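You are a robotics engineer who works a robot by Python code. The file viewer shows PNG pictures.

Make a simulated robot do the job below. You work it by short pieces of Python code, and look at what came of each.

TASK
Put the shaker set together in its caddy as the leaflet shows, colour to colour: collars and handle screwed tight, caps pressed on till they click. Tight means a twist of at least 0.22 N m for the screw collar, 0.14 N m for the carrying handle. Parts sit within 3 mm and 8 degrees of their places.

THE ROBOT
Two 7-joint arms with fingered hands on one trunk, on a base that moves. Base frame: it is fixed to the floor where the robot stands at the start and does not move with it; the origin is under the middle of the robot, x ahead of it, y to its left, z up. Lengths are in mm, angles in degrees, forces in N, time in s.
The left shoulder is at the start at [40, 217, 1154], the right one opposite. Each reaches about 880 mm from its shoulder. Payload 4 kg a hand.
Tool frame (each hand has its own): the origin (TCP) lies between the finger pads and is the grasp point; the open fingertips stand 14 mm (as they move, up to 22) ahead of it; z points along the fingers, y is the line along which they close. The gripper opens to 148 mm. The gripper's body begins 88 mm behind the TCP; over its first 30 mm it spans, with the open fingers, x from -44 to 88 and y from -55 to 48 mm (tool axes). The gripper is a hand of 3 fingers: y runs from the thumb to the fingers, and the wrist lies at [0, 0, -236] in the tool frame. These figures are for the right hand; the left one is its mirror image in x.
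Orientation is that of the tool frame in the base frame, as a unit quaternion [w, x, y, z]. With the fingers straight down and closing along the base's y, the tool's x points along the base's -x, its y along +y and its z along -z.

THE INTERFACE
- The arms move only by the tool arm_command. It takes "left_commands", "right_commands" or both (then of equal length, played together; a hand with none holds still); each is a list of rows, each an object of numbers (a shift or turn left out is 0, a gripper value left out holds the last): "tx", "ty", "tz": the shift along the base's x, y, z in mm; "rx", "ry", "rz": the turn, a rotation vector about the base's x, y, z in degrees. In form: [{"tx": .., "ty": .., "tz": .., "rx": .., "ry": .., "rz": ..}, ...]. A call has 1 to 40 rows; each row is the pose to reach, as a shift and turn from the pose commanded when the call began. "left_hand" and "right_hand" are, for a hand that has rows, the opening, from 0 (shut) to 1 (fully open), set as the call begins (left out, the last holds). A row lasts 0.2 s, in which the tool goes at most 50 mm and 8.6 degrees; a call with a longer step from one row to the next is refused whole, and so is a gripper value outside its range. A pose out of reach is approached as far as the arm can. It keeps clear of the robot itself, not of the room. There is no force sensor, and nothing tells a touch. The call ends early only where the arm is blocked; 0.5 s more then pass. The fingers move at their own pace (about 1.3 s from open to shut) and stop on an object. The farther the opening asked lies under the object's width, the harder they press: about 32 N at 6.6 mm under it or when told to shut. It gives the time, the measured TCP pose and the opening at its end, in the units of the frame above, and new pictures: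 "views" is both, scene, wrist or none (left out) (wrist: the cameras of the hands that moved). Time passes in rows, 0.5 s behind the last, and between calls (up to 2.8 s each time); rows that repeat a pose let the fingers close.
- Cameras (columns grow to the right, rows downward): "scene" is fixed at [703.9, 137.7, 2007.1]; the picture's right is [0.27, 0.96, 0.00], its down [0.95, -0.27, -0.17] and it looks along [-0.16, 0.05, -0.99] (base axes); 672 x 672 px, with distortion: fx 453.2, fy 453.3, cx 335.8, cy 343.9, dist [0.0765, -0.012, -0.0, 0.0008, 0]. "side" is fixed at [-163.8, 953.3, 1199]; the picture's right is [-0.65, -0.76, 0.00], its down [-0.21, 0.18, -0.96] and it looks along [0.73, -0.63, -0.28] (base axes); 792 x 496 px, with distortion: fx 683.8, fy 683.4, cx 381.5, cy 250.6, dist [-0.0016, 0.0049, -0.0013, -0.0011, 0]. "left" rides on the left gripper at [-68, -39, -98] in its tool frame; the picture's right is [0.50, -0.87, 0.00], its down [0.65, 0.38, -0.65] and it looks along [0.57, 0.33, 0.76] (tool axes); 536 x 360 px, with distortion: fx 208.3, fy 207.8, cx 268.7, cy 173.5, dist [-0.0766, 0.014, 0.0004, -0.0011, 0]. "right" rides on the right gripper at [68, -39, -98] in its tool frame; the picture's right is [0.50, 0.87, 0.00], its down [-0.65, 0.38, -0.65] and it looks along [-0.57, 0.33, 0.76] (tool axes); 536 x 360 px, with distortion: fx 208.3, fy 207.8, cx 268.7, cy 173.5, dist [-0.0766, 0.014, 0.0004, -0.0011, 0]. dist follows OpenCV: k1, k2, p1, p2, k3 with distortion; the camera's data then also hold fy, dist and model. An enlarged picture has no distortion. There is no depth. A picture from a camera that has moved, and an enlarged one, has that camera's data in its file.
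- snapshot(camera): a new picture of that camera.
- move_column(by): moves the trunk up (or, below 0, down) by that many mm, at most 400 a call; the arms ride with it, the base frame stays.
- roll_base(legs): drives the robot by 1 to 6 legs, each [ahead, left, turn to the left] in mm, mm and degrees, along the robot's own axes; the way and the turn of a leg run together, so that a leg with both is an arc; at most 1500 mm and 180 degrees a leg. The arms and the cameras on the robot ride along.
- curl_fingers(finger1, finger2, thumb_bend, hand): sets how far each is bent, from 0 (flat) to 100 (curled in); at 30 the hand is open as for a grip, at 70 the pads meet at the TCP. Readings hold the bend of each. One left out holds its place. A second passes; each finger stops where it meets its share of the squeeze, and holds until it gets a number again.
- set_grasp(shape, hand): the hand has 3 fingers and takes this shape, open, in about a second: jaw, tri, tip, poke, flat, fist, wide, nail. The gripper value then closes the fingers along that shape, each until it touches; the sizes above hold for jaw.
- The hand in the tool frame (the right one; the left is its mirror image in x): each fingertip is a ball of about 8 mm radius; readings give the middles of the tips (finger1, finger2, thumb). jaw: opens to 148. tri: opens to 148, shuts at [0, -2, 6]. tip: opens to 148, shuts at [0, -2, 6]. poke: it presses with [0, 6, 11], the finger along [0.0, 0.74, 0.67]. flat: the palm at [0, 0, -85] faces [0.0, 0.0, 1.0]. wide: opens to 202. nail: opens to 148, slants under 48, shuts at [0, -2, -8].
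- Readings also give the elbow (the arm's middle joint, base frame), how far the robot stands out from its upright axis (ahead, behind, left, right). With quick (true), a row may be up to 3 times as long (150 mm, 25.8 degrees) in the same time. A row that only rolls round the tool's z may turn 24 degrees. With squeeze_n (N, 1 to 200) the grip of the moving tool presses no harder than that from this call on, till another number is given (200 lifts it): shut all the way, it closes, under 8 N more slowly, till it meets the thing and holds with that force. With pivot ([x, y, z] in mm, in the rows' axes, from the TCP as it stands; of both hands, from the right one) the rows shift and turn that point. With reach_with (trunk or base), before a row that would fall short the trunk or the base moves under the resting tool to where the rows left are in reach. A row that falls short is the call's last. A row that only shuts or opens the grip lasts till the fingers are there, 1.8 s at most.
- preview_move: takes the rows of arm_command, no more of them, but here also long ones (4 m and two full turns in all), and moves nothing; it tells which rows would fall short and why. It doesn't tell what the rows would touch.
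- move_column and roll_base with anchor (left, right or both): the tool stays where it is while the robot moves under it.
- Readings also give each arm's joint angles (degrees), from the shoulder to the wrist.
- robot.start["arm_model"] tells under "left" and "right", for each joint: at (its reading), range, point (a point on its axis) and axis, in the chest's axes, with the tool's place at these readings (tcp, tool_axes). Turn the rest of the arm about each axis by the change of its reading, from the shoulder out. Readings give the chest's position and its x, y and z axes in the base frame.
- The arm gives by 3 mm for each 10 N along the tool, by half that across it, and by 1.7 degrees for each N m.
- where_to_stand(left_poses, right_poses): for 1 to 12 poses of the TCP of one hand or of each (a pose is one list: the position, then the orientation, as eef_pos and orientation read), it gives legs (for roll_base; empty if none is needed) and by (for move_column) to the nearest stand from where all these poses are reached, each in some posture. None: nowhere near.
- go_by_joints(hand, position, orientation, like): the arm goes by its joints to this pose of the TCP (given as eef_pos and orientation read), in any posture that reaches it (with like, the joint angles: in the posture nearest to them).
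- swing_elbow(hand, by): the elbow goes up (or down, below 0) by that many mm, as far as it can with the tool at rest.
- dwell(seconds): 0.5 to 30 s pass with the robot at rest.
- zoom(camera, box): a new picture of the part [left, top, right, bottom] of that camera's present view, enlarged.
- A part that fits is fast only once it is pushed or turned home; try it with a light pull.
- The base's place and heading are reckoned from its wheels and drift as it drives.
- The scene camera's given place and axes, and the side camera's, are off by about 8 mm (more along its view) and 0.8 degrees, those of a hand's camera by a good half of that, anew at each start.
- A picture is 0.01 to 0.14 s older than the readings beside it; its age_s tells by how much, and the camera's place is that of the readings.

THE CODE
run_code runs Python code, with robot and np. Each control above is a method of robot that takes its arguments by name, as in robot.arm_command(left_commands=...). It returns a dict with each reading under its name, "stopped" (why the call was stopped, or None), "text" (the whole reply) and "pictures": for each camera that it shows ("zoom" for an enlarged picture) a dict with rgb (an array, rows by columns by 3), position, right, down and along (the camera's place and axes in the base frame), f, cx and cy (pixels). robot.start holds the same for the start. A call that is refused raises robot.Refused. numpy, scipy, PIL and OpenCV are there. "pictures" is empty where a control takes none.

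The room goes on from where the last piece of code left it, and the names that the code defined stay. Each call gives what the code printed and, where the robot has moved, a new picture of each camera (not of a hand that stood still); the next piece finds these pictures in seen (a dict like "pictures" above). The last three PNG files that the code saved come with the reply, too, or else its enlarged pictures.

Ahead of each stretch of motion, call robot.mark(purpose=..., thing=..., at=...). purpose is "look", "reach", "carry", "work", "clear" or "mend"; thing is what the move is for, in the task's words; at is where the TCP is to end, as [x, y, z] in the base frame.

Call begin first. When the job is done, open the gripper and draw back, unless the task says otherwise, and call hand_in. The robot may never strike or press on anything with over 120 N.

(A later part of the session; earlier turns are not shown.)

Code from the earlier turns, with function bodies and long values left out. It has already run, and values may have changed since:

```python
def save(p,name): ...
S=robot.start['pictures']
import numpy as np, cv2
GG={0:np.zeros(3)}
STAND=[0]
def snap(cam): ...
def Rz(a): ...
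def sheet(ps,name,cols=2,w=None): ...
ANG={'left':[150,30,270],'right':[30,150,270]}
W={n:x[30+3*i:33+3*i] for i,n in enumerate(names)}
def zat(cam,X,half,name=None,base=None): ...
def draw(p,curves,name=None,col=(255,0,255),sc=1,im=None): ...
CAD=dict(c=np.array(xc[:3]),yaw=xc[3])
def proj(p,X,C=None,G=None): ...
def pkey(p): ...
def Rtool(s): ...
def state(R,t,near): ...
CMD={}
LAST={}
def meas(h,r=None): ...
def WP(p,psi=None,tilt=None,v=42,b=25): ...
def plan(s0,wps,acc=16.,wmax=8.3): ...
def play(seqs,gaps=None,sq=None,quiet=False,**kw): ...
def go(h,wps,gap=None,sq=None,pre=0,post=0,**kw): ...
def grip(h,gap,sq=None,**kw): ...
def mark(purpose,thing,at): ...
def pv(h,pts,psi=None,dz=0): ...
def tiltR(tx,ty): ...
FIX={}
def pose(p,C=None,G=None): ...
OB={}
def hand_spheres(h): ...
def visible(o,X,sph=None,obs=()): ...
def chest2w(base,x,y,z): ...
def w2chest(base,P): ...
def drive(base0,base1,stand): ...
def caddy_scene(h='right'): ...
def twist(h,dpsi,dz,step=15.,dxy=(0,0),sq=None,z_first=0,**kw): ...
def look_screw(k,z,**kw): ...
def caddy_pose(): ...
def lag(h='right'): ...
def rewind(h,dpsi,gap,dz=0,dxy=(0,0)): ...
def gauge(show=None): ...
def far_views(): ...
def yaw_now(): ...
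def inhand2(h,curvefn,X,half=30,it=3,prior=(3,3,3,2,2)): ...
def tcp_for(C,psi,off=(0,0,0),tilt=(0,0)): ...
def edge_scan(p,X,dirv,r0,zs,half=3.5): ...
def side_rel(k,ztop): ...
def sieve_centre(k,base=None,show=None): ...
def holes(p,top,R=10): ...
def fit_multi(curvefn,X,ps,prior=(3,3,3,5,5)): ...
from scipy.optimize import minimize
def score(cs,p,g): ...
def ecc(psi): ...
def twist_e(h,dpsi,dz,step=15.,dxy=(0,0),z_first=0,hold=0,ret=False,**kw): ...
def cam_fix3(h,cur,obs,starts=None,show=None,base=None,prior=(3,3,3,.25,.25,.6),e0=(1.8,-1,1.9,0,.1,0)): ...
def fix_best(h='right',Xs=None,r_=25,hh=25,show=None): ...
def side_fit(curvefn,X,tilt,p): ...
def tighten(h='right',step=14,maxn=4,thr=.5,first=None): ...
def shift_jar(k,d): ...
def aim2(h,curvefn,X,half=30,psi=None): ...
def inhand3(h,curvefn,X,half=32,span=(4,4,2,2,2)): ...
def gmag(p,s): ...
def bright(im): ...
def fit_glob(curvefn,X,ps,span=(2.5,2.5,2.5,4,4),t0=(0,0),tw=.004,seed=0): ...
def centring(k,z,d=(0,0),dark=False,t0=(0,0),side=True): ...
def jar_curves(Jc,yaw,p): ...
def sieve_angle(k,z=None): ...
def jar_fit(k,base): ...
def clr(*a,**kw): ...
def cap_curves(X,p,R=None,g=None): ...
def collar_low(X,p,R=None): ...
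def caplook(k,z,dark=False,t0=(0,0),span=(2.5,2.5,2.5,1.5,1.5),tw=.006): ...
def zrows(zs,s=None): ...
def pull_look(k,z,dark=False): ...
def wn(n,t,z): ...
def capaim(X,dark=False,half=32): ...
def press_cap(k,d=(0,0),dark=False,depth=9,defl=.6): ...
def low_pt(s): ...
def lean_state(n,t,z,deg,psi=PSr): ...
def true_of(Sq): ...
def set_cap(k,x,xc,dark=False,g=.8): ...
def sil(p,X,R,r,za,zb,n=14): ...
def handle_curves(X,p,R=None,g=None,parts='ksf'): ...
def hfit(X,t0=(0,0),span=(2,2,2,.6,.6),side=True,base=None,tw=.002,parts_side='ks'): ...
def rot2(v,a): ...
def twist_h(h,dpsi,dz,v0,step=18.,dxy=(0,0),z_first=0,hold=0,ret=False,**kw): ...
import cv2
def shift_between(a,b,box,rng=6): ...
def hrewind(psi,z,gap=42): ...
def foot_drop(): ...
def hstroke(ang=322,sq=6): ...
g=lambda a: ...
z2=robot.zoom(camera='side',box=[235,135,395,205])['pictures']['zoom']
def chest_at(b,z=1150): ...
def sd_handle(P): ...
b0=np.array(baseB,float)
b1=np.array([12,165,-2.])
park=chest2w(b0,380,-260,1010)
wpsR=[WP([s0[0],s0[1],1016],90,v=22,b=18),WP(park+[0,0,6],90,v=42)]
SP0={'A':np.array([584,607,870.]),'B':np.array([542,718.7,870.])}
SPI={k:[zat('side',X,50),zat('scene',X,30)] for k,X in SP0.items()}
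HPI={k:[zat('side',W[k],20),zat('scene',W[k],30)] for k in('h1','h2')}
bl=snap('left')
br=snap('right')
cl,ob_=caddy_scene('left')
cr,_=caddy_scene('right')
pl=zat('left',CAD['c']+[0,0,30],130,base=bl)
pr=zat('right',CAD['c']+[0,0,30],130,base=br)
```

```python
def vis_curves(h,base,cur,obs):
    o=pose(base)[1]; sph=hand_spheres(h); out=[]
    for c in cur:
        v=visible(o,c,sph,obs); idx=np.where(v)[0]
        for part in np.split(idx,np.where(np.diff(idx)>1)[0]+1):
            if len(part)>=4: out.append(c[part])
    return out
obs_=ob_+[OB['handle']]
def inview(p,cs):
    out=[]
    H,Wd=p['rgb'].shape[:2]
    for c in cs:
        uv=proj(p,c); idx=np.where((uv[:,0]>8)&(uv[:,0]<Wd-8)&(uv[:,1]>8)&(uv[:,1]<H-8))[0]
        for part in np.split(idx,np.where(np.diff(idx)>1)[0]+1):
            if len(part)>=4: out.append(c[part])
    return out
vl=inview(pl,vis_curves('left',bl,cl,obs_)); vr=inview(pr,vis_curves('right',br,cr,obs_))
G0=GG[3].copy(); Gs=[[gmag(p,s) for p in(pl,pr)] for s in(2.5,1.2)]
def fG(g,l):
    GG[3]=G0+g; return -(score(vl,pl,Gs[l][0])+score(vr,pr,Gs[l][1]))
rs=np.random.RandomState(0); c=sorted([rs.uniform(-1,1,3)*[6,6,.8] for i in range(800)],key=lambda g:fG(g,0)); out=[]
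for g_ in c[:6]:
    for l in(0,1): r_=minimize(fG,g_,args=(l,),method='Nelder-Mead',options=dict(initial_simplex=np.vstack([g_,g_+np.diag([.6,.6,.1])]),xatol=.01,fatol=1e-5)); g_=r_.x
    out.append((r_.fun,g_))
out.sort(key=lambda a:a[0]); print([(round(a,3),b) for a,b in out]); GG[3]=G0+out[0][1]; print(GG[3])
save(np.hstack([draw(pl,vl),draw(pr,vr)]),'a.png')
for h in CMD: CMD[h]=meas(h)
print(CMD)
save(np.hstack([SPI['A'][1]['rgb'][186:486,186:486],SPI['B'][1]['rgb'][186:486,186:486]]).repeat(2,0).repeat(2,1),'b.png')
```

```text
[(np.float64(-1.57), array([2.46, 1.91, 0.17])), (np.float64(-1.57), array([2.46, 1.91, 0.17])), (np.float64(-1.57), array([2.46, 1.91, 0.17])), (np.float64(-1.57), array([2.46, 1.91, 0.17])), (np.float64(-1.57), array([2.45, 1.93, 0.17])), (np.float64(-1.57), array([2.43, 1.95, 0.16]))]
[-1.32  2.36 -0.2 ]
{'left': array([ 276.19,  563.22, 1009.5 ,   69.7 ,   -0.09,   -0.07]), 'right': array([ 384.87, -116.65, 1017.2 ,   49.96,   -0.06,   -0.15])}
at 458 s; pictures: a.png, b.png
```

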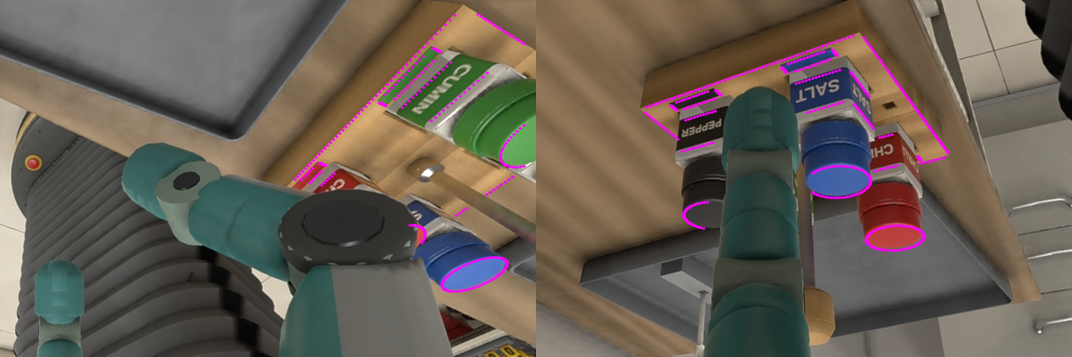

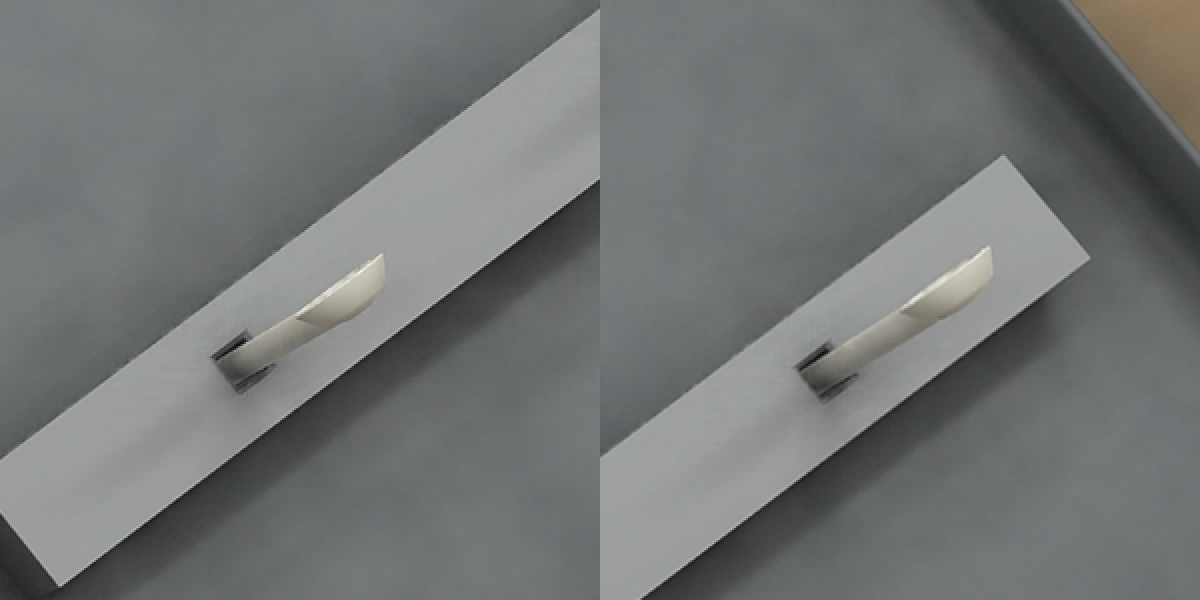

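```python
SG=dict(R=10.4,rb=6.5,d=6.5,s=3.0,rs=3.3,L=88.)   # rim radius, back radius, depth, stem axis behind the rim plane, stem radius, rim centre to stem end
def spR(yaw,tx,ty): return tiltR(tx,ty)@Rz(yaw)     # columns: facing, side, up
def sp_curves(x,p,g=None,parts='rbs',z0=14,z1=62,n=48):
    g=g or SG; C=np.array(x[:3],float); R=spR(x[5],x[3],x[4]); o=pose(p)[1]; v=R.T@(o-C); v=v/np.linalg.norm(v); out=[]
    a=np.linspace(0,2*np.pi,n+1); T=lambda q:C+q@R.T
    ring=lambda r,f,a:np.c_[np.full(len(a),f),r*np.cos(a),r*np.sin(a)]
    an=np.arctan2(v[2],v[1])
    if 'r' in parts:
        if v[0]>0.05: out.append(T(ring(g['R'],0,a)))
        else: out.append(T(ring(g['R'],0,an+np.linspace(-1.5,1.5,n//2))))
    if 'R' in parts: out.append(T(ring(g['R'],0,a)))
    if 'b' in parts and v[0]<0.62: out.append(T(ring(g['rb'],-g['d'],an+np.linspace(-.6,.6,10))))
    if 's' in parts:
        A=C+R@[-g['s'],0,0]
        for sg in(-1,1):
            pts=[]
            for z in np.linspace(z0,z1,24):
                Q=A-R[:,2]*z; w=np.cross(R[:,2],o-Q); pts.append(Q+sg*g['rs']*w/np.linalg.norm(w))
            out.append(np.array(pts))
    return out
SPX={'A':np.array([584,607.3,893.6,0,-3,200.]),'B':np.array([541.5,718.6,893.6,0,-3,200.])}
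ims=[]
for k in 'AB':
    for p in SPI[k]:
        u=proj(p,SPX[k][:3]-[0,0,25])[0].astype(int); im=draw(p,sp_curves(SPX[k],p))
        ims.append(im[max(u[1]-200,0):max(u[1]-200,0)+400,u[0]-130:u[0]+130])
save(np.hstack(ims),'a.png')
```

```text
at 458 s; pictures: a.png
```

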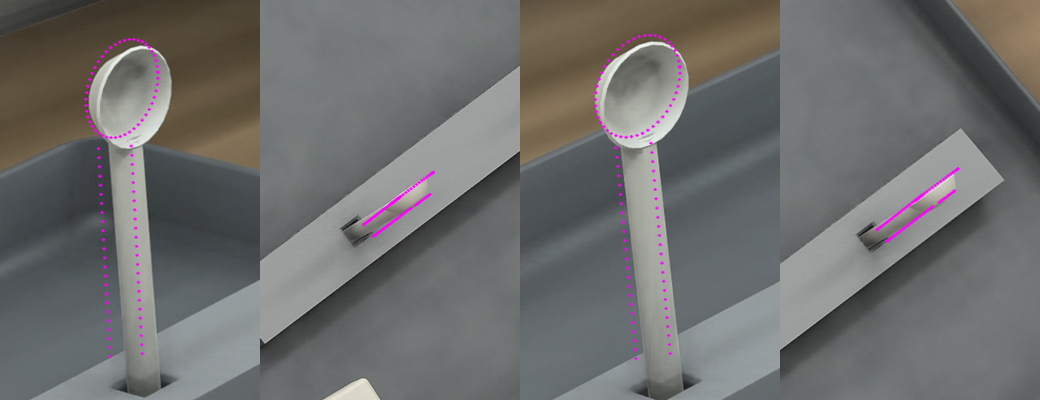

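```python
def nm(f,x,steps,n=3,maxfev=1500):
    for i in range(n):
        r_=minimize(f,x,method='Nelder-Mead',options=dict(initial_simplex=np.vstack([x,x+np.diag(steps)]),xatol=.01,fatol=1e-5,maxfev=maxfev)); x=r_.x
    return x,r_.fun
def sp_score(x,ps,G,g=None,parts=None,**kw):
    s=0
    for i,(p,gg) in enumerate(zip(ps,G)):
        pa=parts[i] if parts else ('rbs' if p['cam']!='scene' else 'Rs')
        for c in pa:
            cs=sp_curves(x,p,g,c,**kw)
            if cs: s+=score(cs,p,gg)*(.4 if c=='b' else 1)
    return s
def sp_fit(x0,ps,span=(4,4,3,3,3,10),parts=None,N=1500,pw=0.0,**kw):
    rs=np.random.RandomState(0); G=[[gmag(p,s) for p in ps] for s in(3,1.3)]; span=np.array(span,float)
    f=lambda x,l:-sp_score(x,ps,G[l],None,parts,**kw)+pw*np.sum(((x-x0)/span)**2)
    c=sorted([x0+rs.uniform(-1,1,6)*span for i in range(N)],key=lambda x:f(x,0)); out=[]
    for x in c[:5]:
        for l in(0,1): x,fv=nm(lambda y:f(y,l),x,np.array([.6,.6,.6,.8,.8,3])/(1+l),n=1,maxfev=500)
        out.append((fv,x))
    out.sort(key=lambda a:a[0]); return out[0][1],[round(-float(o[0]),3) for o in out]
def sp_show(x,ps,parts=None,**kw):
    ims=[]
    for i,p in enumerate(ps):
        pa=parts[i] if parts else ('rbs' if p['cam']!='scene' else 'Rs')
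        im=draw(p,sp_curves(x,p,None,pa,**kw)); u=proj(p,x[:3]-[0,0,25])[0].astype(int); H,Wd=im.shape[:2]
        a=int(np.clip(u[1]-178,0,H-356)); b=int(np.clip(u[0]-130,0,Wd-260)); ims.append(im[a:a+356,b:b+260])
    return ims
SPI2={k:[SPI[k][0],SPI[k][1]] for k in 'AB'}
for k in 'AB':
    SPX[k],e=sp_fit(SPX[k]+[-1,-2,-1.5,0,0,0],SPI2[k],N=700); print(k,SPX[k],e)
GK={k:[gmag(p,1.3) for p in SPI2[k]] for k in 'AB'}
def fall(v):
    g=dict(SG); g.update(R=v[12],s=v[13],rs=v[14],d=v[15]); return -sum(sp_score(v[6*i:6*i+6],SPI2[k],GK[k],g) for i,k in enumerate('AB'))
v,fv=nm(fall,np.r_[SPX['A'],SPX['B'],SG['R'],SG['s'],SG['rs'],SG['d']],np.r_[[.3,.3,.3,.4,.4,2]*2,.3,.6,.2,.6],n=3,maxfev=2500)
print(v,fv); SPX['A'],SPX['B']=v[:6],v[6:12]; SG.update(R=v[12],s=v[13],rs=v[14],d=v[15])
save(np.hstack(sp_show(SPX['A'],SPI2['A'])+sp_show(SPX['B'],SPI2['B'])),'a.png')
```

```text
A [584.44 604.39 890.28  -1.22  -4.22 201.74] [3.121, 3.114, 3.064, 2.965, 2.958]
B [542.59 716.97 890.25  -0.36  -3.15 201.07] [2.834, 2.668, 2.576, 2.544, 2.311]
[584.47 604.33 890.36  -1.4   -3.87 201.97 542.61 716.97 890.27  -0.62  -2.9  201.2   10.55   3.39   3.29   7.29] -6.096543164819931
at 458 s; pictures: a.png
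```

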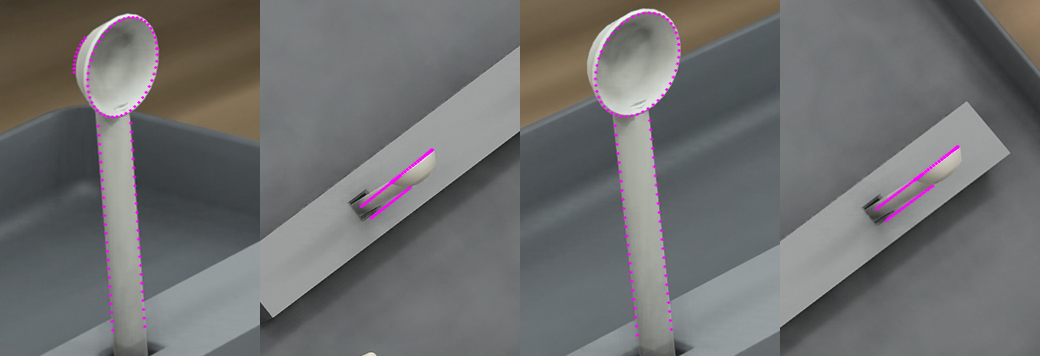

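```python
print(CMD, STAND, LAST['r']['t'], SPX, SG)
def sp_tcp(x,c=-7.,dz=5.7): return x[:3]+Rz(x[5])@[c,0,0]+[0,0,dz]
def ob_spoon(n,x):
    R=spR(x[5],x[3],x[4]); A=x[:3]+R@[-SG['s'],0,0]; B_=A-R[:,2]*70; Cc=x[:3]+R@[-2,0,0]
    def f(P):
        P=np.atleast_2d(P); t=np.clip((P-A)@(B_-A)/70**2,0,1)
        return np.minimum(np.linalg.norm(P-A-t[:,None]*(B_-A),axis=1)-3.4,np.linalg.norm(P-Cc,axis=1)-10.8)
    OB[n]=f
for k in 'AB': ob_spoon('spoon'+k,SPX[k])
TA=sp_tcp(SPX['A']); psiA=SPX['A'][5]-150; print(TA,psiA)
wpsL=[WP([500,592,965],58,v=42,b=40),WP(TA+[0,0,34],psiA,v=25,b=12),WP(TA+[0,0,26],psiA,v=12)]
Sq=plan(CMD['left'],wpsL); print(len(Sq)); print(clr('left',np.vstack([CMD['left'],Sq]),48)); print(pv('left',[Sq[len(Sq)//2],Sq[-1],np.r_[TA,psiA]]))
print(clr('left',np.array([np.r_[TA,psiA,0,0]]),48))
```

```text
{'left': array([ 276.19,  563.22, 1009.5 ,   69.7 ,   -0.09,   -0.07]), 'right': array([ 384.87, -116.65, 1017.2 ,   49.96,   -0.06,   -0.15])} [3] 458.1 {'A': array([584.47, 604.33, 890.36,  -1.4 ,  -3.87, 201.97]), 'B': array([542.61, 716.97, 890.27,  -0.62,  -2.9 , 201.2 ])} {'R': np.float64(10.5516996110977), 'rb': 6.5, 'd': np.float64(7.289109179197821), 's': np.float64(3.3890772121365913), 'rs': np.float64(3.292972988257659), 'L': 88.0}
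[590.96 606.95 896.06] 51.97182141271884
12
clear [(16.9, 'spoonA', 'f1.0', (12.0)), (39.9, 'shelf', 'f2.2', (12.0)), (62.3, 'leaflet', 'f2.2', (12.0))]
every row is in reach
clear [(6.7, 'spoonA', 'f1.0', (0.0)), (46.7, 'shelf', 'f2.2', (0.0)), (56.0, 'bar', 'f0.0', (0.0))]
at 458 s; pictures: scene, side
```

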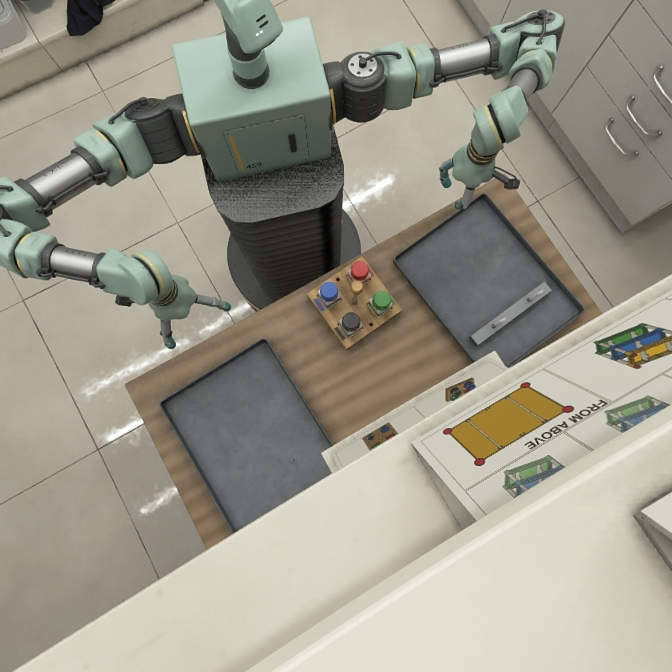

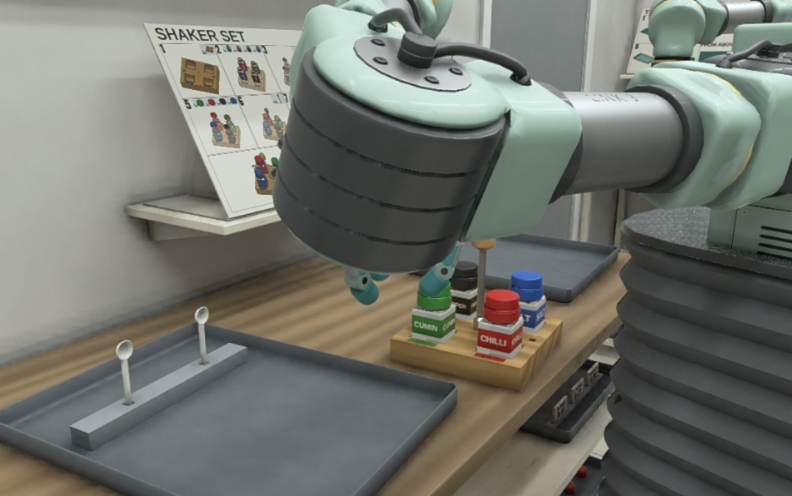

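```python
mark('reach','spoon',TA)
r=go('left',wpsL,gap=48,post=2)
bl=snap('left'); S['side']=snap('side')
pw=zat('left',SPX['A'][:3]-[0,0,15],50,base=bl); pS=zat('side',SPX['A'][:3],50)
save(draw(pw,sp_curves(SPX['A'],pw,None,'Rs')),'a.png'); save(draw(pS,sp_curves(SPX['A'],pS,None,'rs')),'b.png')
```

```text
left t=461.7 at [590.14 607.85 920.6   52.27   0.    -0.  ] err [-0.82  0.9  -1.46  0.3   0.09  0.07] gap 48.5 tip r [32.52 32.28 32.4 ] z [6.2 6.5 6.5] q [87.6, 54.2, -83.1, 66.1, -131.6, 115.0, -62.0]
at 462 s; pictures: scene, left, side, a.png, b.png
```

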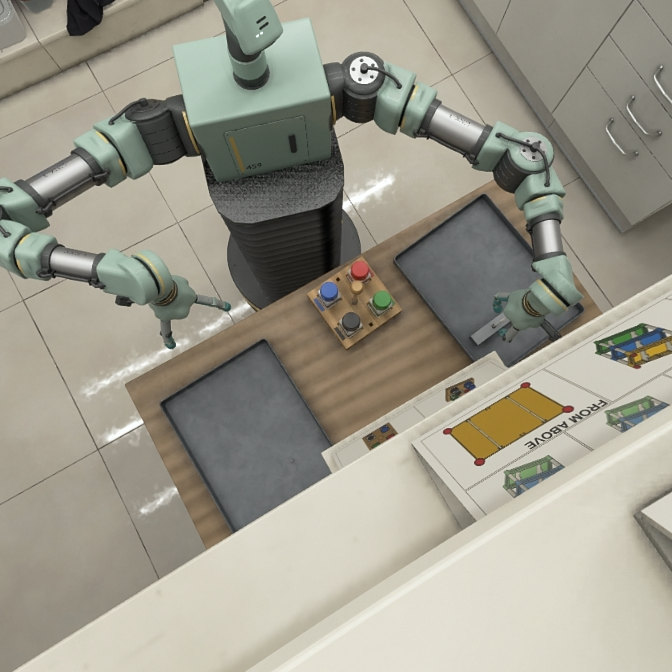

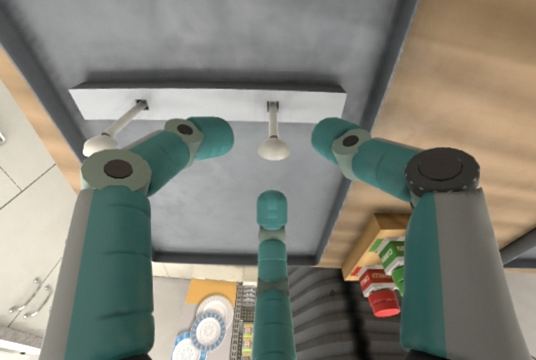

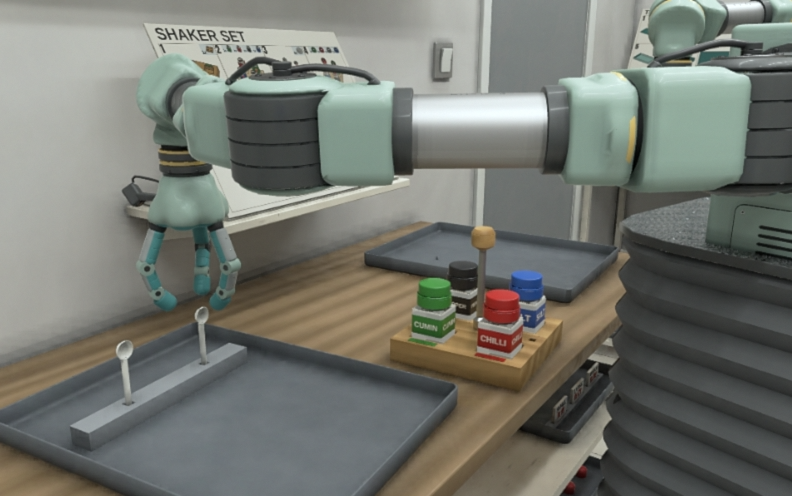

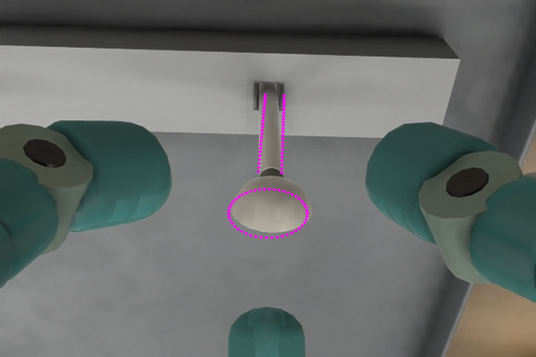

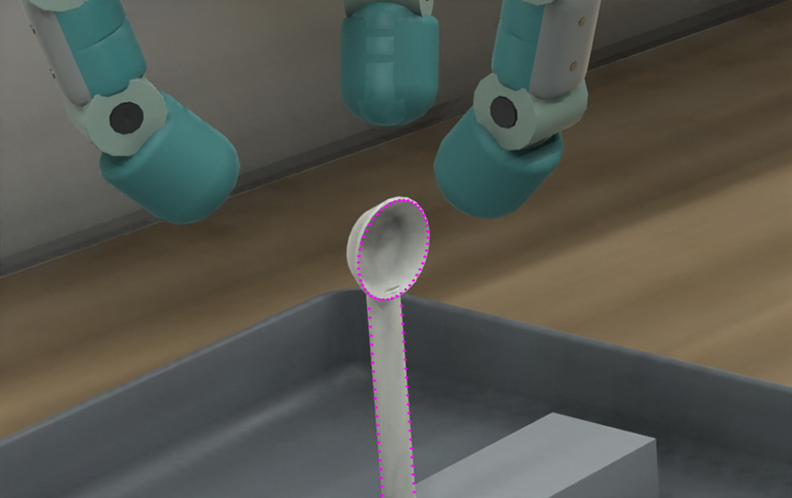

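```python
def ball_curve(p,X,R_,a0,a1,n=20):
    """silhouette arc of a ball; angles in the picture, 0=right, 90=down"""
    Rc,o=pose(p); v=X-o; d=np.linalg.norm(v); v=v/d; e1=Rc[:,0]-v*(Rc[:,0]@v); e1/=np.linalg.norm(e1); e2=np.cross(v,e1)
    a=np.radians(np.linspace(a0,a1,n)); rr=R_*np.sqrt(1-(R_/d)**2); return X-v*R_**2/d+rr*(np.cos(a)[:,None]*e1+np.sin(a)[:,None]*e2)
def tip_world(h,s=None,tp=None):
    s=meas(h) if s is None else s; tp=np.array(LAST['r'][h+'_fingertips']) if tp is None else tp
    return s[:3]+tp@Rtool(s).T
def tip_curves(p,s,tp,Rt=10.):
    out=[]; Rm=Rtool(s)
    for t in tp:
        X=s[:3]+Rm@t; rad=np.r_[t[:2]/np.linalg.norm(t[:2]),0]; ax=Rm@(-rad*.7+[0,0,.7])
        u=proj(p,np.array([X,X+ax*5])); d=u[1]-u[0]; a=np.degrees(np.arctan2(d[1],d[0])); out.append(ball_curve(p,X,Rt,a-65,a+65))
    return out
sm=meas('left'); rt=32.4; tp=np.array([[rt*np.cos(a),rt*np.sin(a),6.2] for a in np.radians(ANG['left'])])
pw=zat('left',sm[:3]-[0,0,12],45,base=bl)
Gs_=gmag(pS,1.5); Gw=gmag(pw,1.5)
def fs(v): return -score(tip_curves(pS,np.r_[sm[:3]+v[:3],sm[3:]],tp,v[3]),pS,Gs_)+.002*np.sum(v[:3]**2)
def fw(v): return -score(tip_curves(pw,np.r_[sm[:3]+v[:3],sm[3:]],tp,v[3]),pw,Gw)+.002*np.sum(v[:3]**2)
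res_={}
for nme,f_ in(('side',fs),('wrist',fw)):
    rs=np.random.RandomState(0); c=sorted([np.r_[rs.uniform(-3,3,3),rs.uniform(9,11)] for i in range(500)],key=f_)
    o=sorted([nm(f_,x_,[.5,.5,.5,.3],n=2) for x_ in c[:4]],key=lambda a:a[1]); res_[nme]=o[0][0]; print(nme,o[0])
v=res_['side']; save(draw(pS,tip_curves(pS,np.r_[sm[:3]+v[:3],sm[3:]],tp,v[3])),'b.png')
v=res_['wrist']; save(draw(pw,tip_curves(pw,np.r_[sm[:3]+v[:3],sm[3:]],tp,v[3])+sp_curves(SPX['A'],pw,None,'Rs')),'a.png')
```

```text
side (array([-1.15, -0.91, -0.89, 10.3 ]), np.float64(-0.3796407266786808))
wrist (array([3.95, 0.81, 2.01, 8.97]), np.float64(-0.8128508554441911))
at 462 s; pictures: b.png, a.png
```

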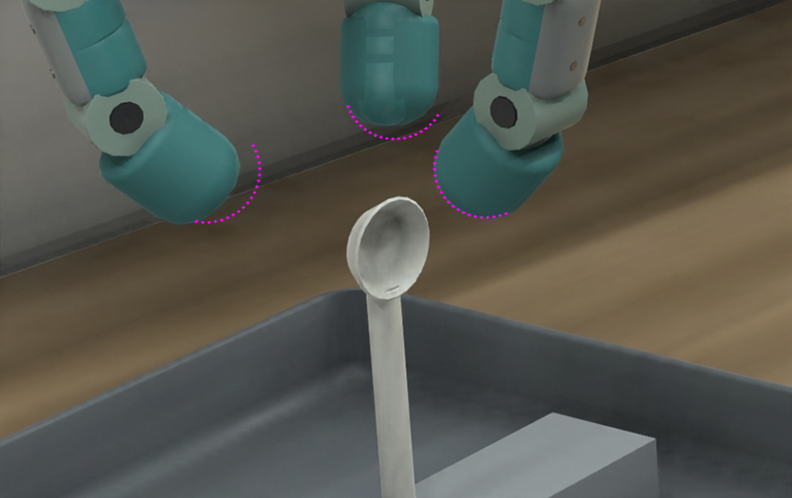

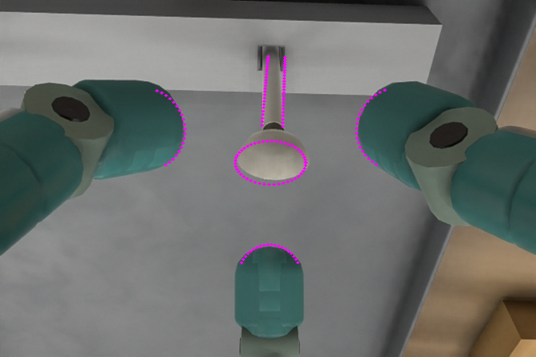

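```python
def tpm(rt,z=6.2): return np.array([[rt*np.cos(a),rt*np.sin(a),z] for a in np.radians(ANG['left'])])
def fs(v): return -score(tip_curves(pS,np.r_[sm[:3]+v[:3],sm[3:]],tpm(32.4+v[4]),v[3]),pS,Gs_)+.002*np.sum(v[:3]**2)
def fw(v): return -score(tip_curves(pw,np.r_[sm[:3]+v[:3],sm[3:]],tpm(32.4+v[4]),v[3]),pw,Gw)+.002*np.sum(v[:3]**2)
rs=np.random.RandomState(0); c=sorted([np.r_[rs.uniform(-3,3,3),rs.uniform(9,11),rs.uniform(0,4)] for i in range(1200)],key=fs)
o=sorted([nm(fs,x_,[.5,.5,.5,.3,.4],n=2) for x_ in c[:5]],key=lambda a:a[1]); vs=o[0][0]; print('side',o[:3])
fw2=lambda u:fw(np.r_[u,vs[3:]])
c=sorted([rs.uniform(-3,3,3) for i in range(500)],key=fw2); o=sorted([nm(fw2,x_,[.5,.5,.5],n=2) for x_ in c[:4]],key=lambda a:a[1]); vw=np.r_[o[0][0],vs[3:]]; print('wrist',o[:2])
save(draw(pS,tip_curves(pS,np.r_[sm[:3]+vs[:3],sm[3:]],tpm(32.4+vs[4]),vs[3])),'b.png')
save(draw(pw,tip_curves(pw,np.r_[sm[:3]+vw[:3],sm[3:]],tpm(32.4+vw[4]),vw[3])+sp_curves(SPX['A'],pw,None,'Rs')),'a.png')
print('side view dir',(sm[:3]-pose(pS)[1])/np.linalg.norm(sm[:3]-pose(pS)[1]),'wrist dir',(sm[:3]-pose(pw)[1])/np.linalg.norm(sm[:3]-pose(pw)[1]))
```

```text
side [(array([ 0.21,  0.34,  0.25, 10.96,  3.21]), np.float64(-0.6023432920322781)), (array([ 0.24,  0.32,  0.24, 10.96,  3.21]), np.float64(-0.6023427476613982)), (array([ 0.28,  0.31,  0.22, 10.96,  3.21]), np.float64(-0.6023390966624612))]
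wrist [(array([ 1.59, -0.22, -0.23]), np.float64(-0.8672591529417317)), (array([ 1.6 , -0.22, -0.23]), np.float64(-0.8672580415755916))]
side view dir [ 0.86 -0.39 -0.32] wrist dir [-0.6  -0.25 -0.76]
at 462 s; pictures: b.png, a.png
```

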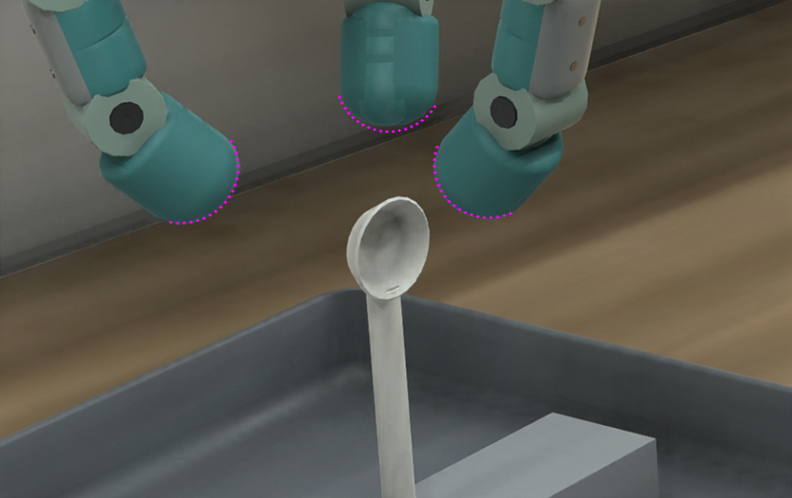

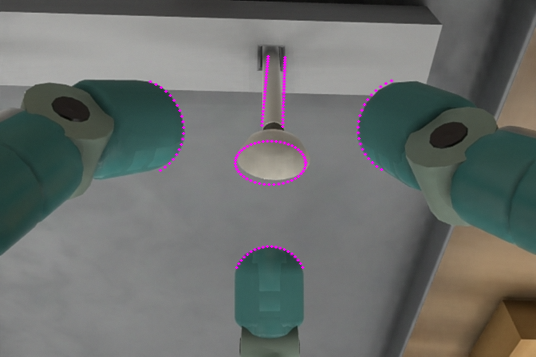

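```python
s0=CMD['left'].copy(); s1=np.r_[TA+[0.6,-1.0,1.0],psiA-0.3,0.09,0.07]; s1[4:]=0
Sq=np.array([s0+(s1-s0)*f for f in(.3,.7,.93,1,1)])
r=play({'left':Sq},{'left':40})
r=grip('left',0,6)
bl=snap('left'); S['side']=snap('side')
pw=zat('left',SPX['A'][:3]-[0,0,20],50,base=bl); pS=zat('side',SPX['A'][:3]-[0,0,25],55)
save(pw['rgb'],'a.png'); save(pS['rgb'],'b.png'); print(r['left_fingertips'])
```

```text
left t=462.9 at [591.23 605.25 898.    51.6    0.    -0.  ] err [-0.32 -0.7   0.94 -0.07  0.   -0.  ] gap 40.7 tip r [27.77 27.51 27.5 ] z [6.2 5.9 5.9] q [84.6, 53.9, -82.3, 66.0, -130.9, 111.9, -60.7] 
left t=465.1 at [591.13 605.35 897.9   51.6    0.05   0.15] err [-0.42 -0.6   0.84 -0.07  0.05  0.15] gap 7.2 tip r [ 7.88 12.23 10.7 ] z [6.6 6.1 5.4] q [84.6, 53.9, -82.3, 66.0, -130.9, 111.9, -60.7] 
[[-7.2, 3.2, 6.6], [10.6, 6.1, 6.1], [-0.2, -10.7, 5.4]]
at 465 s; pictures: scene, left, side, a.png, b.png
```

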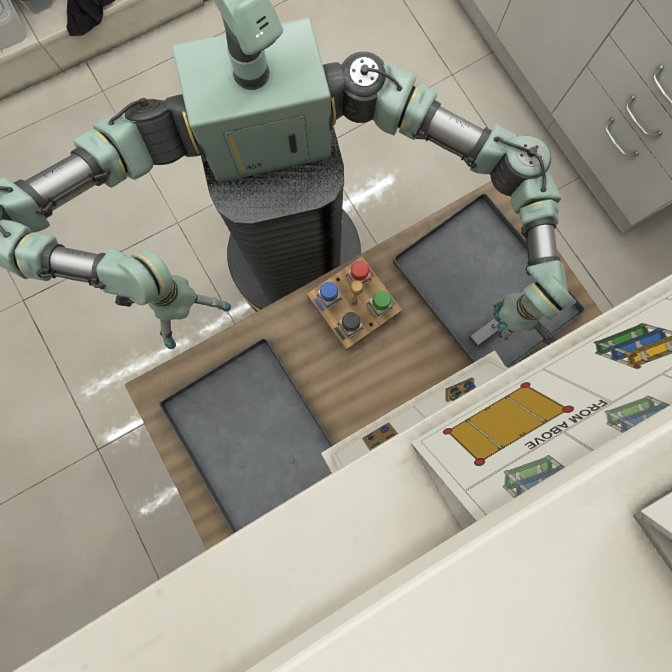

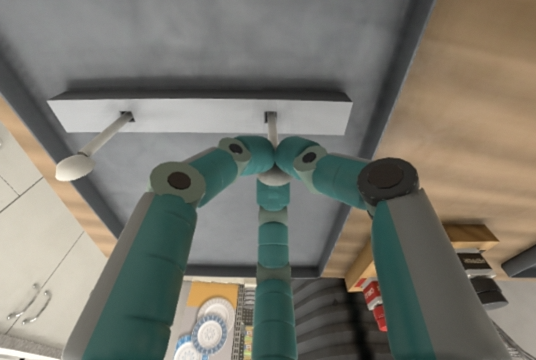

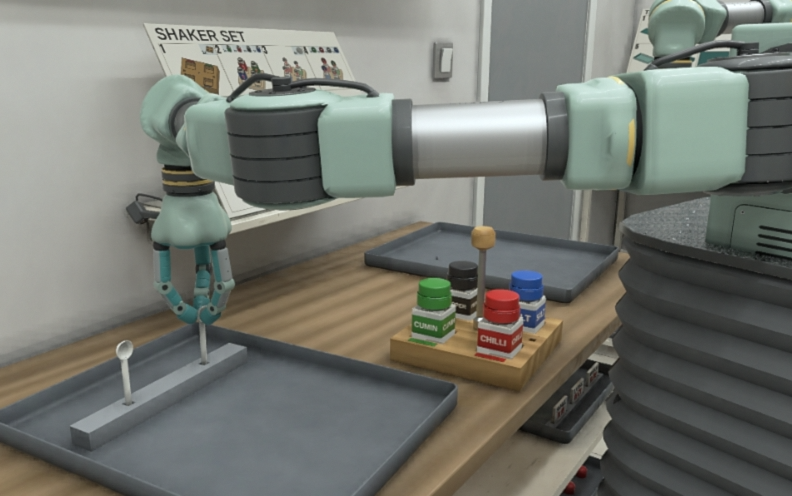

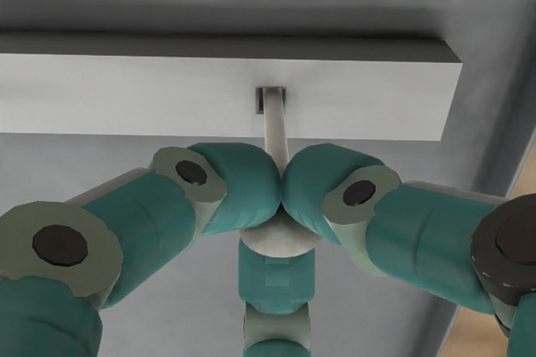

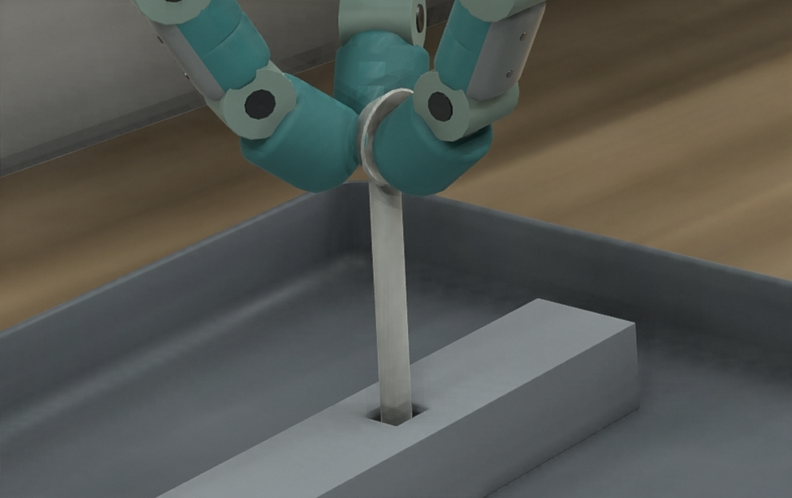

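```python
x,e=sp_fit(SPX['A'],[pS,pw],span=(2,2,1,2,2,10),parts=['s','s'],N=500,pw=.02,z0=18,z1=60); print(x,e)
u=spR(x[5],x[3],x[4])[:,2]; print(u)
OB.pop('spoonA',None)
mark('carry','spoon',np.r_[W['h2'][:2],905])
s0=CMD['left'].copy(); d=np.r_[u*36,0,0,0]
Sq=np.array([s0+d*f for f in(.1,.3,.55,.8,1,1,1)])
r=play({'left':Sq})
bl=snap('left'); S['side']=snap('side'); X=SPX['A'][:3]+u*36
pw=zat('left',X-[0,0,30],50,base=bl); pS=zat('side',X-[0,0,40],60)
save(pw['rgb'],'a.png'); save(pS['rgb'],'b.png'); print(r['left_fingertips'])
```

```text
[585.01 602.87 890.19   0.05  -2.85 200.3 ] [1.359, 1.358, 1.358, 1.358, 1.355]
[-0.05 -0.    1.  ]
left t=466.7 at [589.53 603.75 932.2   51.6    0.05   0.15] err [-0.24 -2.16 -0.82 -0.07  0.05  0.15] gap 7.5 tip r [ 8.71 12.23 10.7 ] z [5.7 6.1 5.4] q [89.5, 54.3, -84.1, 66.8, -131.5, 116.4, -62.6] 
[[-7.4, 4.6, 5.7], [10.6, 6.1, 6.1], [-0.2, -10.7, 5.4]]
at 467 s; pictures: scene, left, side, a.png, b.png
```

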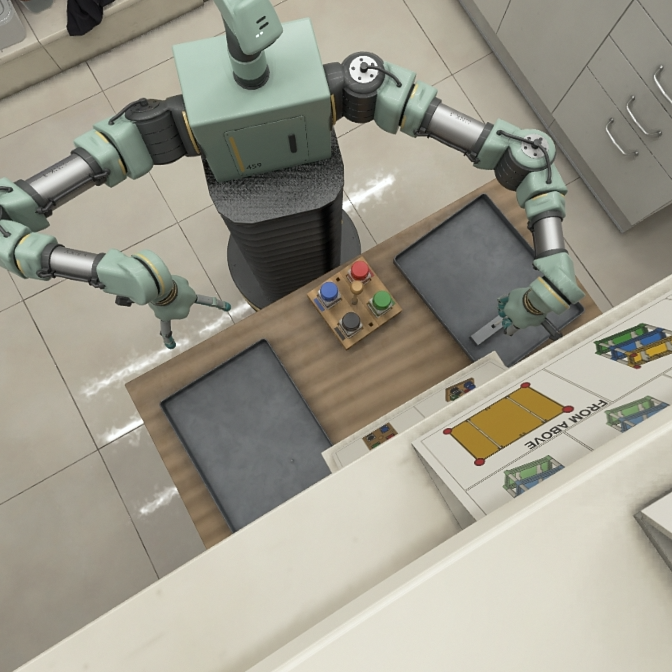

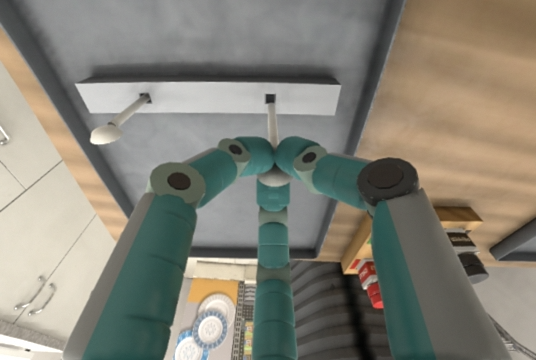

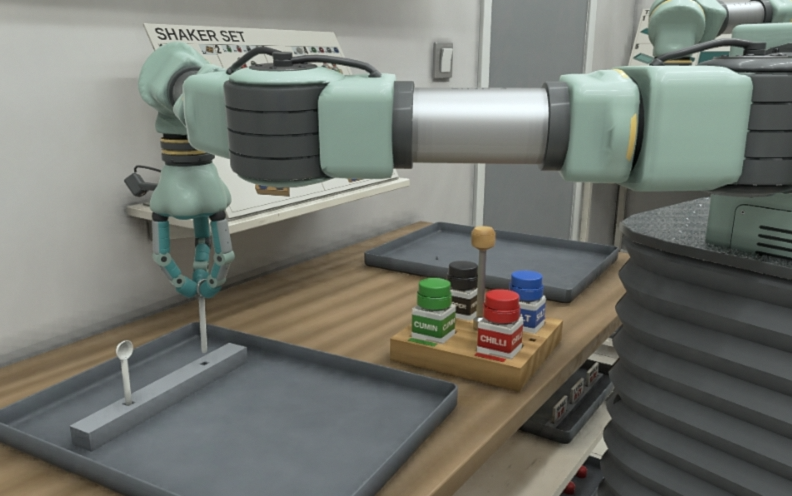

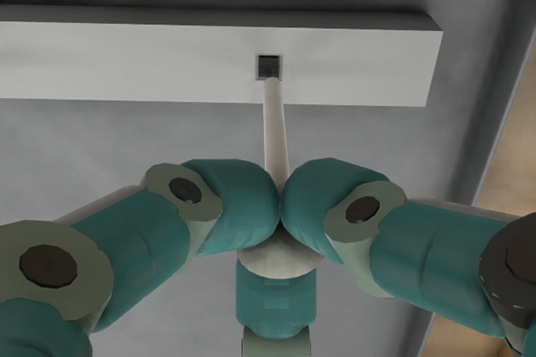

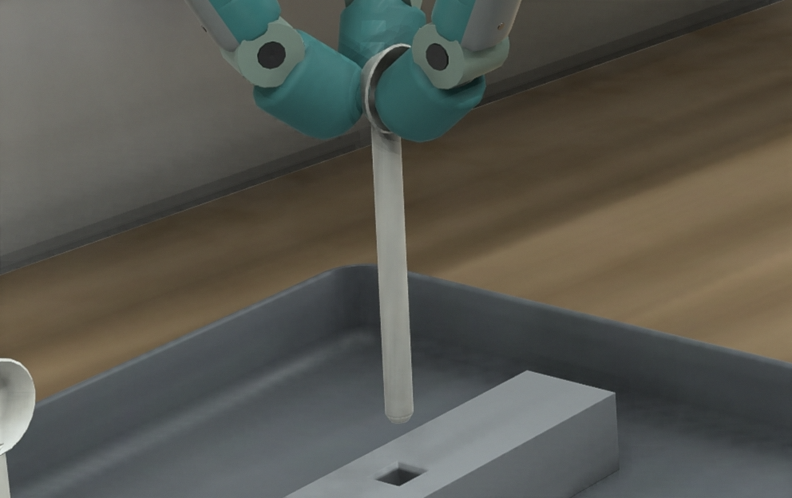

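```python
SG['L']=82.
def held_sp_curves(x,p,parts,g=None):
    g=g or SG; C=np.array(x[:3],float); R=spR(x[5],x[3],x[4]); o=pose(p)[1]; T=lambda q:C+q@R.T; out=[]
    ring=lambda r,f,a:np.c_[np.full(len(a),f),r*np.cos(a),r*np.sin(a)]
    w=p['cam'] in('left','right')
    if 's' in parts: out+=sp_curves(x,p,g,'s',z0=30 if w else 15,z1=g['L']-2.5)
    if 'e' in parts:
        v=R.T@(o-C); az=np.arctan2(v[1],v[0]); a=az+np.linspace(-1.1,1.1,12); rr,zz=((g['rs'],g['L']-1.2) if w else (g['rs']-.9,g['L']))
        out.append(T(np.c_[-g['s']+rr*np.cos(a),rr*np.sin(a),np.full(12,-zz)]))
    if 't' in parts: out.append(T(ring(g['R'],0,np.radians(np.linspace(25,155,30)))))     # top of the rim
    if 'l' in parts:
        v=R.T@(o-C); a=np.radians(np.linspace(-60,110,30)); 
        if v[1]<0: a=np.pi-a
        out.append(T(ring(g['R'],0,a)))      # the rim's side toward the camera
    return out
WT=dict(s=1.,e=.5,t=.6,l=.5)
def held_fit(x0,ps,parts,span=(2.5,2.5,2,2.5,2.5,8),N=900,pw_=.01,freeL=False):
    rs=np.random.RandomState(0); G=[[gmag(p,s) for p in ps] for s in(2.5,1.2)]; span=np.array(span,float); x0=np.array(x0,float)
    if freeL: x0=np.r_[x0,SG['L']]; span=np.r_[span,4]
    def f(x,l):
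        g=dict(SG,L=x[6]) if freeL else SG
        return -sum(WT[c]*score(held_sp_curves(x,p,c,g),p,gg) for p,gg,pa in zip(ps,G[l],parts) for c in pa)+pw_*np.sum(((x-x0)/span)**2)
    c=sorted([x0+rs.uniform(-1,1,len(x0))*span for i in range(N)],key=lambda x:f(x,0)); out=[]
    for x in c[:5]:
        for l in(0,1,1): x,fv=nm(lambda y:f(y,l),x,span/4/(1+l),n=1,maxfev=500)
        out.append((fv,x))
    out.sort(key=lambda a:a[0]); return out[0][1],[round(-float(o[0]),3) for o in out]
def sp_tip(x): return x[:3]+spR(x[5],x[3],x[4])@[-SG['s'],0,-SG['L']]
# let the wrist camera agree with the side camera on where the fingers are
FIX[pkey(bl)]=np.array([-1.4,0.5,0.5,0,0,0])
x0=np.r_[x[:3]+(meas('left')[:3]-[591.13,605.35,897.9]),x[3:]]
xh,e=held_fit(x0,[pS,pw],['sel','set'],freeL=True); print(xh,e); SG['L']=xh[6]; xh=xh[:6]
print('tip',sp_tip(xh))
save(draw(pS,held_sp_curves(xh,pS,'sel')),'b.png'); save(cv2.resize(draw(pw,held_sp_curves(xh,pw,'set')),None,fx=2,fy=2),'a.png')
sm=meas('left'); print('in hand: rim',Rtool(sm).T@(xh[:3]-sm[:3]),'tip',Rtool(sm).T@(sp_tip(xh)-sm[:3]),'yaw-psi',xh[5]-sm[3])
```

```text
[581.68 602.05 925.77   1.18  -1.43 202.14  85.79] [2.753, 2.735, 2.728, 2.728, 2.519]
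tip [586.97 605.1  840.13]
in hand: rim [6.2  5.07 6.45] tip [ 0.45  2.59 92.08] yaw-psi 150.5385073410896
at 467 s; pictures: b.png, a.png
```

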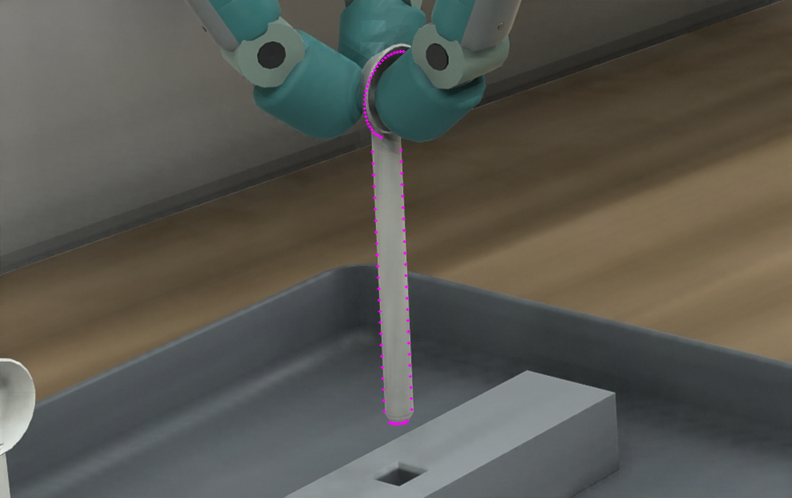

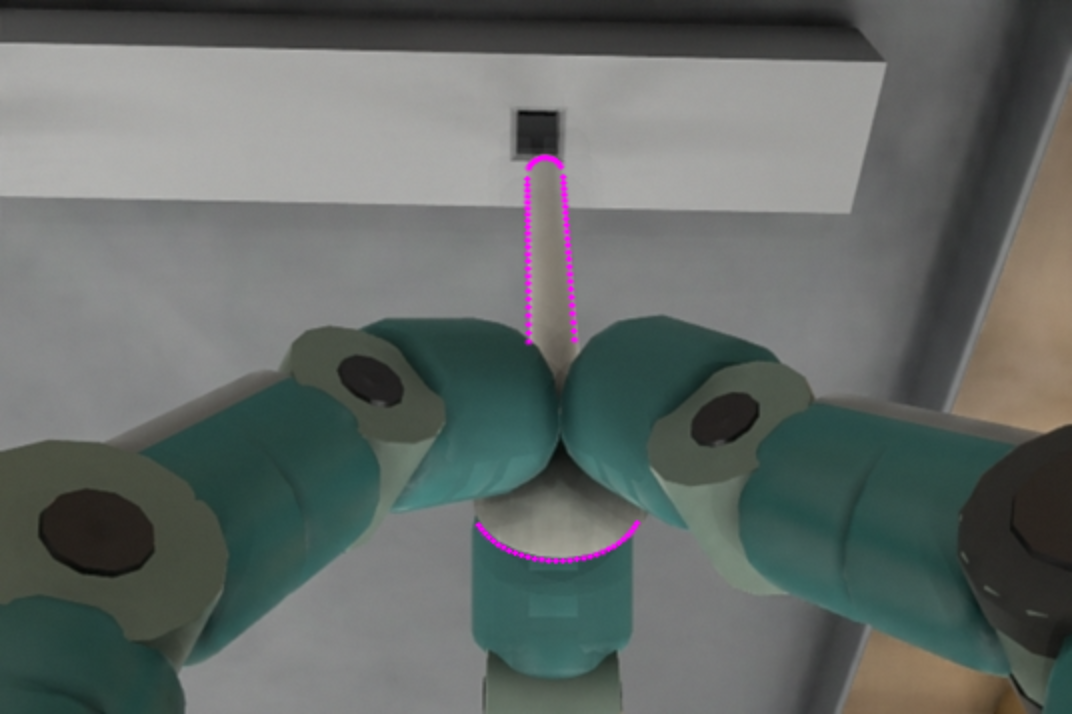

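```python
VT=Rtool(sm).T@(sp_tip(xh)-sm[:3]); VR=Rtool(sm).T@(xh[:3]-sm[:3]); RS=Rtool(sm).T@spR(xh[5],xh[3],xh[4])
save(cv2.resize(z2['rgb'][150:390,60:300],None,fx=4.5,fy=4.5,interpolation=cv2.INTER_CUBIC),'a.png')
sheet([cv2.resize(HPI[k][1]['rgb'][306:366,306:366],None,fx=8,fy=8,interpolation=cv2.INTER_CUBIC)*np.uint8(1) for k in('h1','h2')],'b.png')
print(W['h1'],W['h2'],CAD)
HC_={k:CAD['c']+Rz(CAD['yaw'])@[sx*76,0,0] for k,sx in(('h1',-1),('h2',1))}; print(HC_)
def place_state(H,z_end,RS=RS,VT=VT,yaw=CAD['yaw']+270):
    Rt=Rz(yaw)@RS.T; return state(Rt,np.r_[H[:2],z_end]-Rt@VT,139)
for k in('h1','h2'):
    for dep in(15,20,26):
        s=place_state(HC_[k],832.65-dep); print(k,dep,s,[clr('left',s[None],g_,show=2) for g_ in(7,24,34)])
```

```text
[351.71 242.73 833.37] [494.95 293.22 833.03] {'c': array([423.86, 268.79, 832.65]), 'yaw': np.float64(19.37823134854971)}
{'h1': array([352.16, 243.57, 832.65]), 'h2': array([495.55, 294.  , 832.65])}
h1 15 [351.84 248.45 909.63 138.84  -1.64  -1.05] ["clear [(4.3, 'topr', 'f2.1', (0.0)), (7.0, 'topb', 'f1.1', (0.0))]", "clear [(-0.1, 'topr', 'f2.0', (0.0)), (4.1, 'topb', 'f1.0', (0.0))]", "clear [(-2.5, 'topr', 'f2.0', (0.0)), (1.8, 'topb', 'f1.0', (0.0))]"]
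h1 20 [351.84 248.45 904.63 138.84  -1.64  -1.05] ["clear [(1.0, 'topr', 'f2.1', (0.0)), (3.9, 'topb', 'f1.1', (0.0))]", "clear [(-2.2, 'topr', 'f2.1', (0.0)), (0.7, 'topb', 'f1.1', (0.0))]", "clear [(-4.2, 'topr', 'f2.0', (0.0)), (-0.6, 'topb', 'f1.0', (0.0))]"]
h1 26 [351.84 248.45 898.63 138.84  -1.64  -1.05] ["clear [(-0.8, 'topr', 'f2.1', (0.0)), (1.9, 'topb', 'f1.1', (0.0))]", "clear [(-4.9, 'topr', 'f2.1', (0.0)), (-2.2, 'topb', 'f1.1', (0.0))]", "clear [(-6.8, 'topr', 'f2.1', (0.0)), (-3.9, 'topb', 'f1.1', (0.0))]"]
h2 15 [495.23 298.89 909.63 138.84  -1.64  -1.05] ["clear [(1.3, 'topg', 'f0.0', (0.0)), (7.6, 'topk', 'f1.1', (0.0))]", "clear [(-2.7, 'topg', 'f0.0', (0.0)), (4.8, 'topk', 'f1.0', (0.0))]", "clear [(-4.9, 'topg', 'f0.0', (0.0)), (2.8, 'topk', 'f1.0', (0.0))]"]
h2 20 [495.23 298.89 904.63 138.84  -1.64  -1.05] ["clear [(-2.9, 'topg', 'f0.1', (0.0)), (4.7, 'topk', 'f1.1', (0.0))]", "clear [(-5.7, 'topg', 'f0.0', (0.0)), (1.4, 'topk', 'f1.1', (0.0))]", "clear [(-7.3, 'topg', 'f0.0', (0.0)), (0.2, 'topk', 'f1.1', (0.0))]"]
h2 26 [495.23 298.89 898.63 138.84  -1.64  -1.05] ["clear [(-5.6, 'topg', 'f0.1', (0.0)), (2.8, 'topk', 'f1.1', (0.0))]", "clear [(-9.4, 'topg', 'f0.1', (0.0)), (-1.2, 'topk', 'f1.1', (0.0))]", "clear [(-10.7, 'topg', 'f0.1', (0.0)), (-2.9, 'topk', 'f1.1', (0.0))]"]
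at 467 s; pictures: a.png, b.png
```

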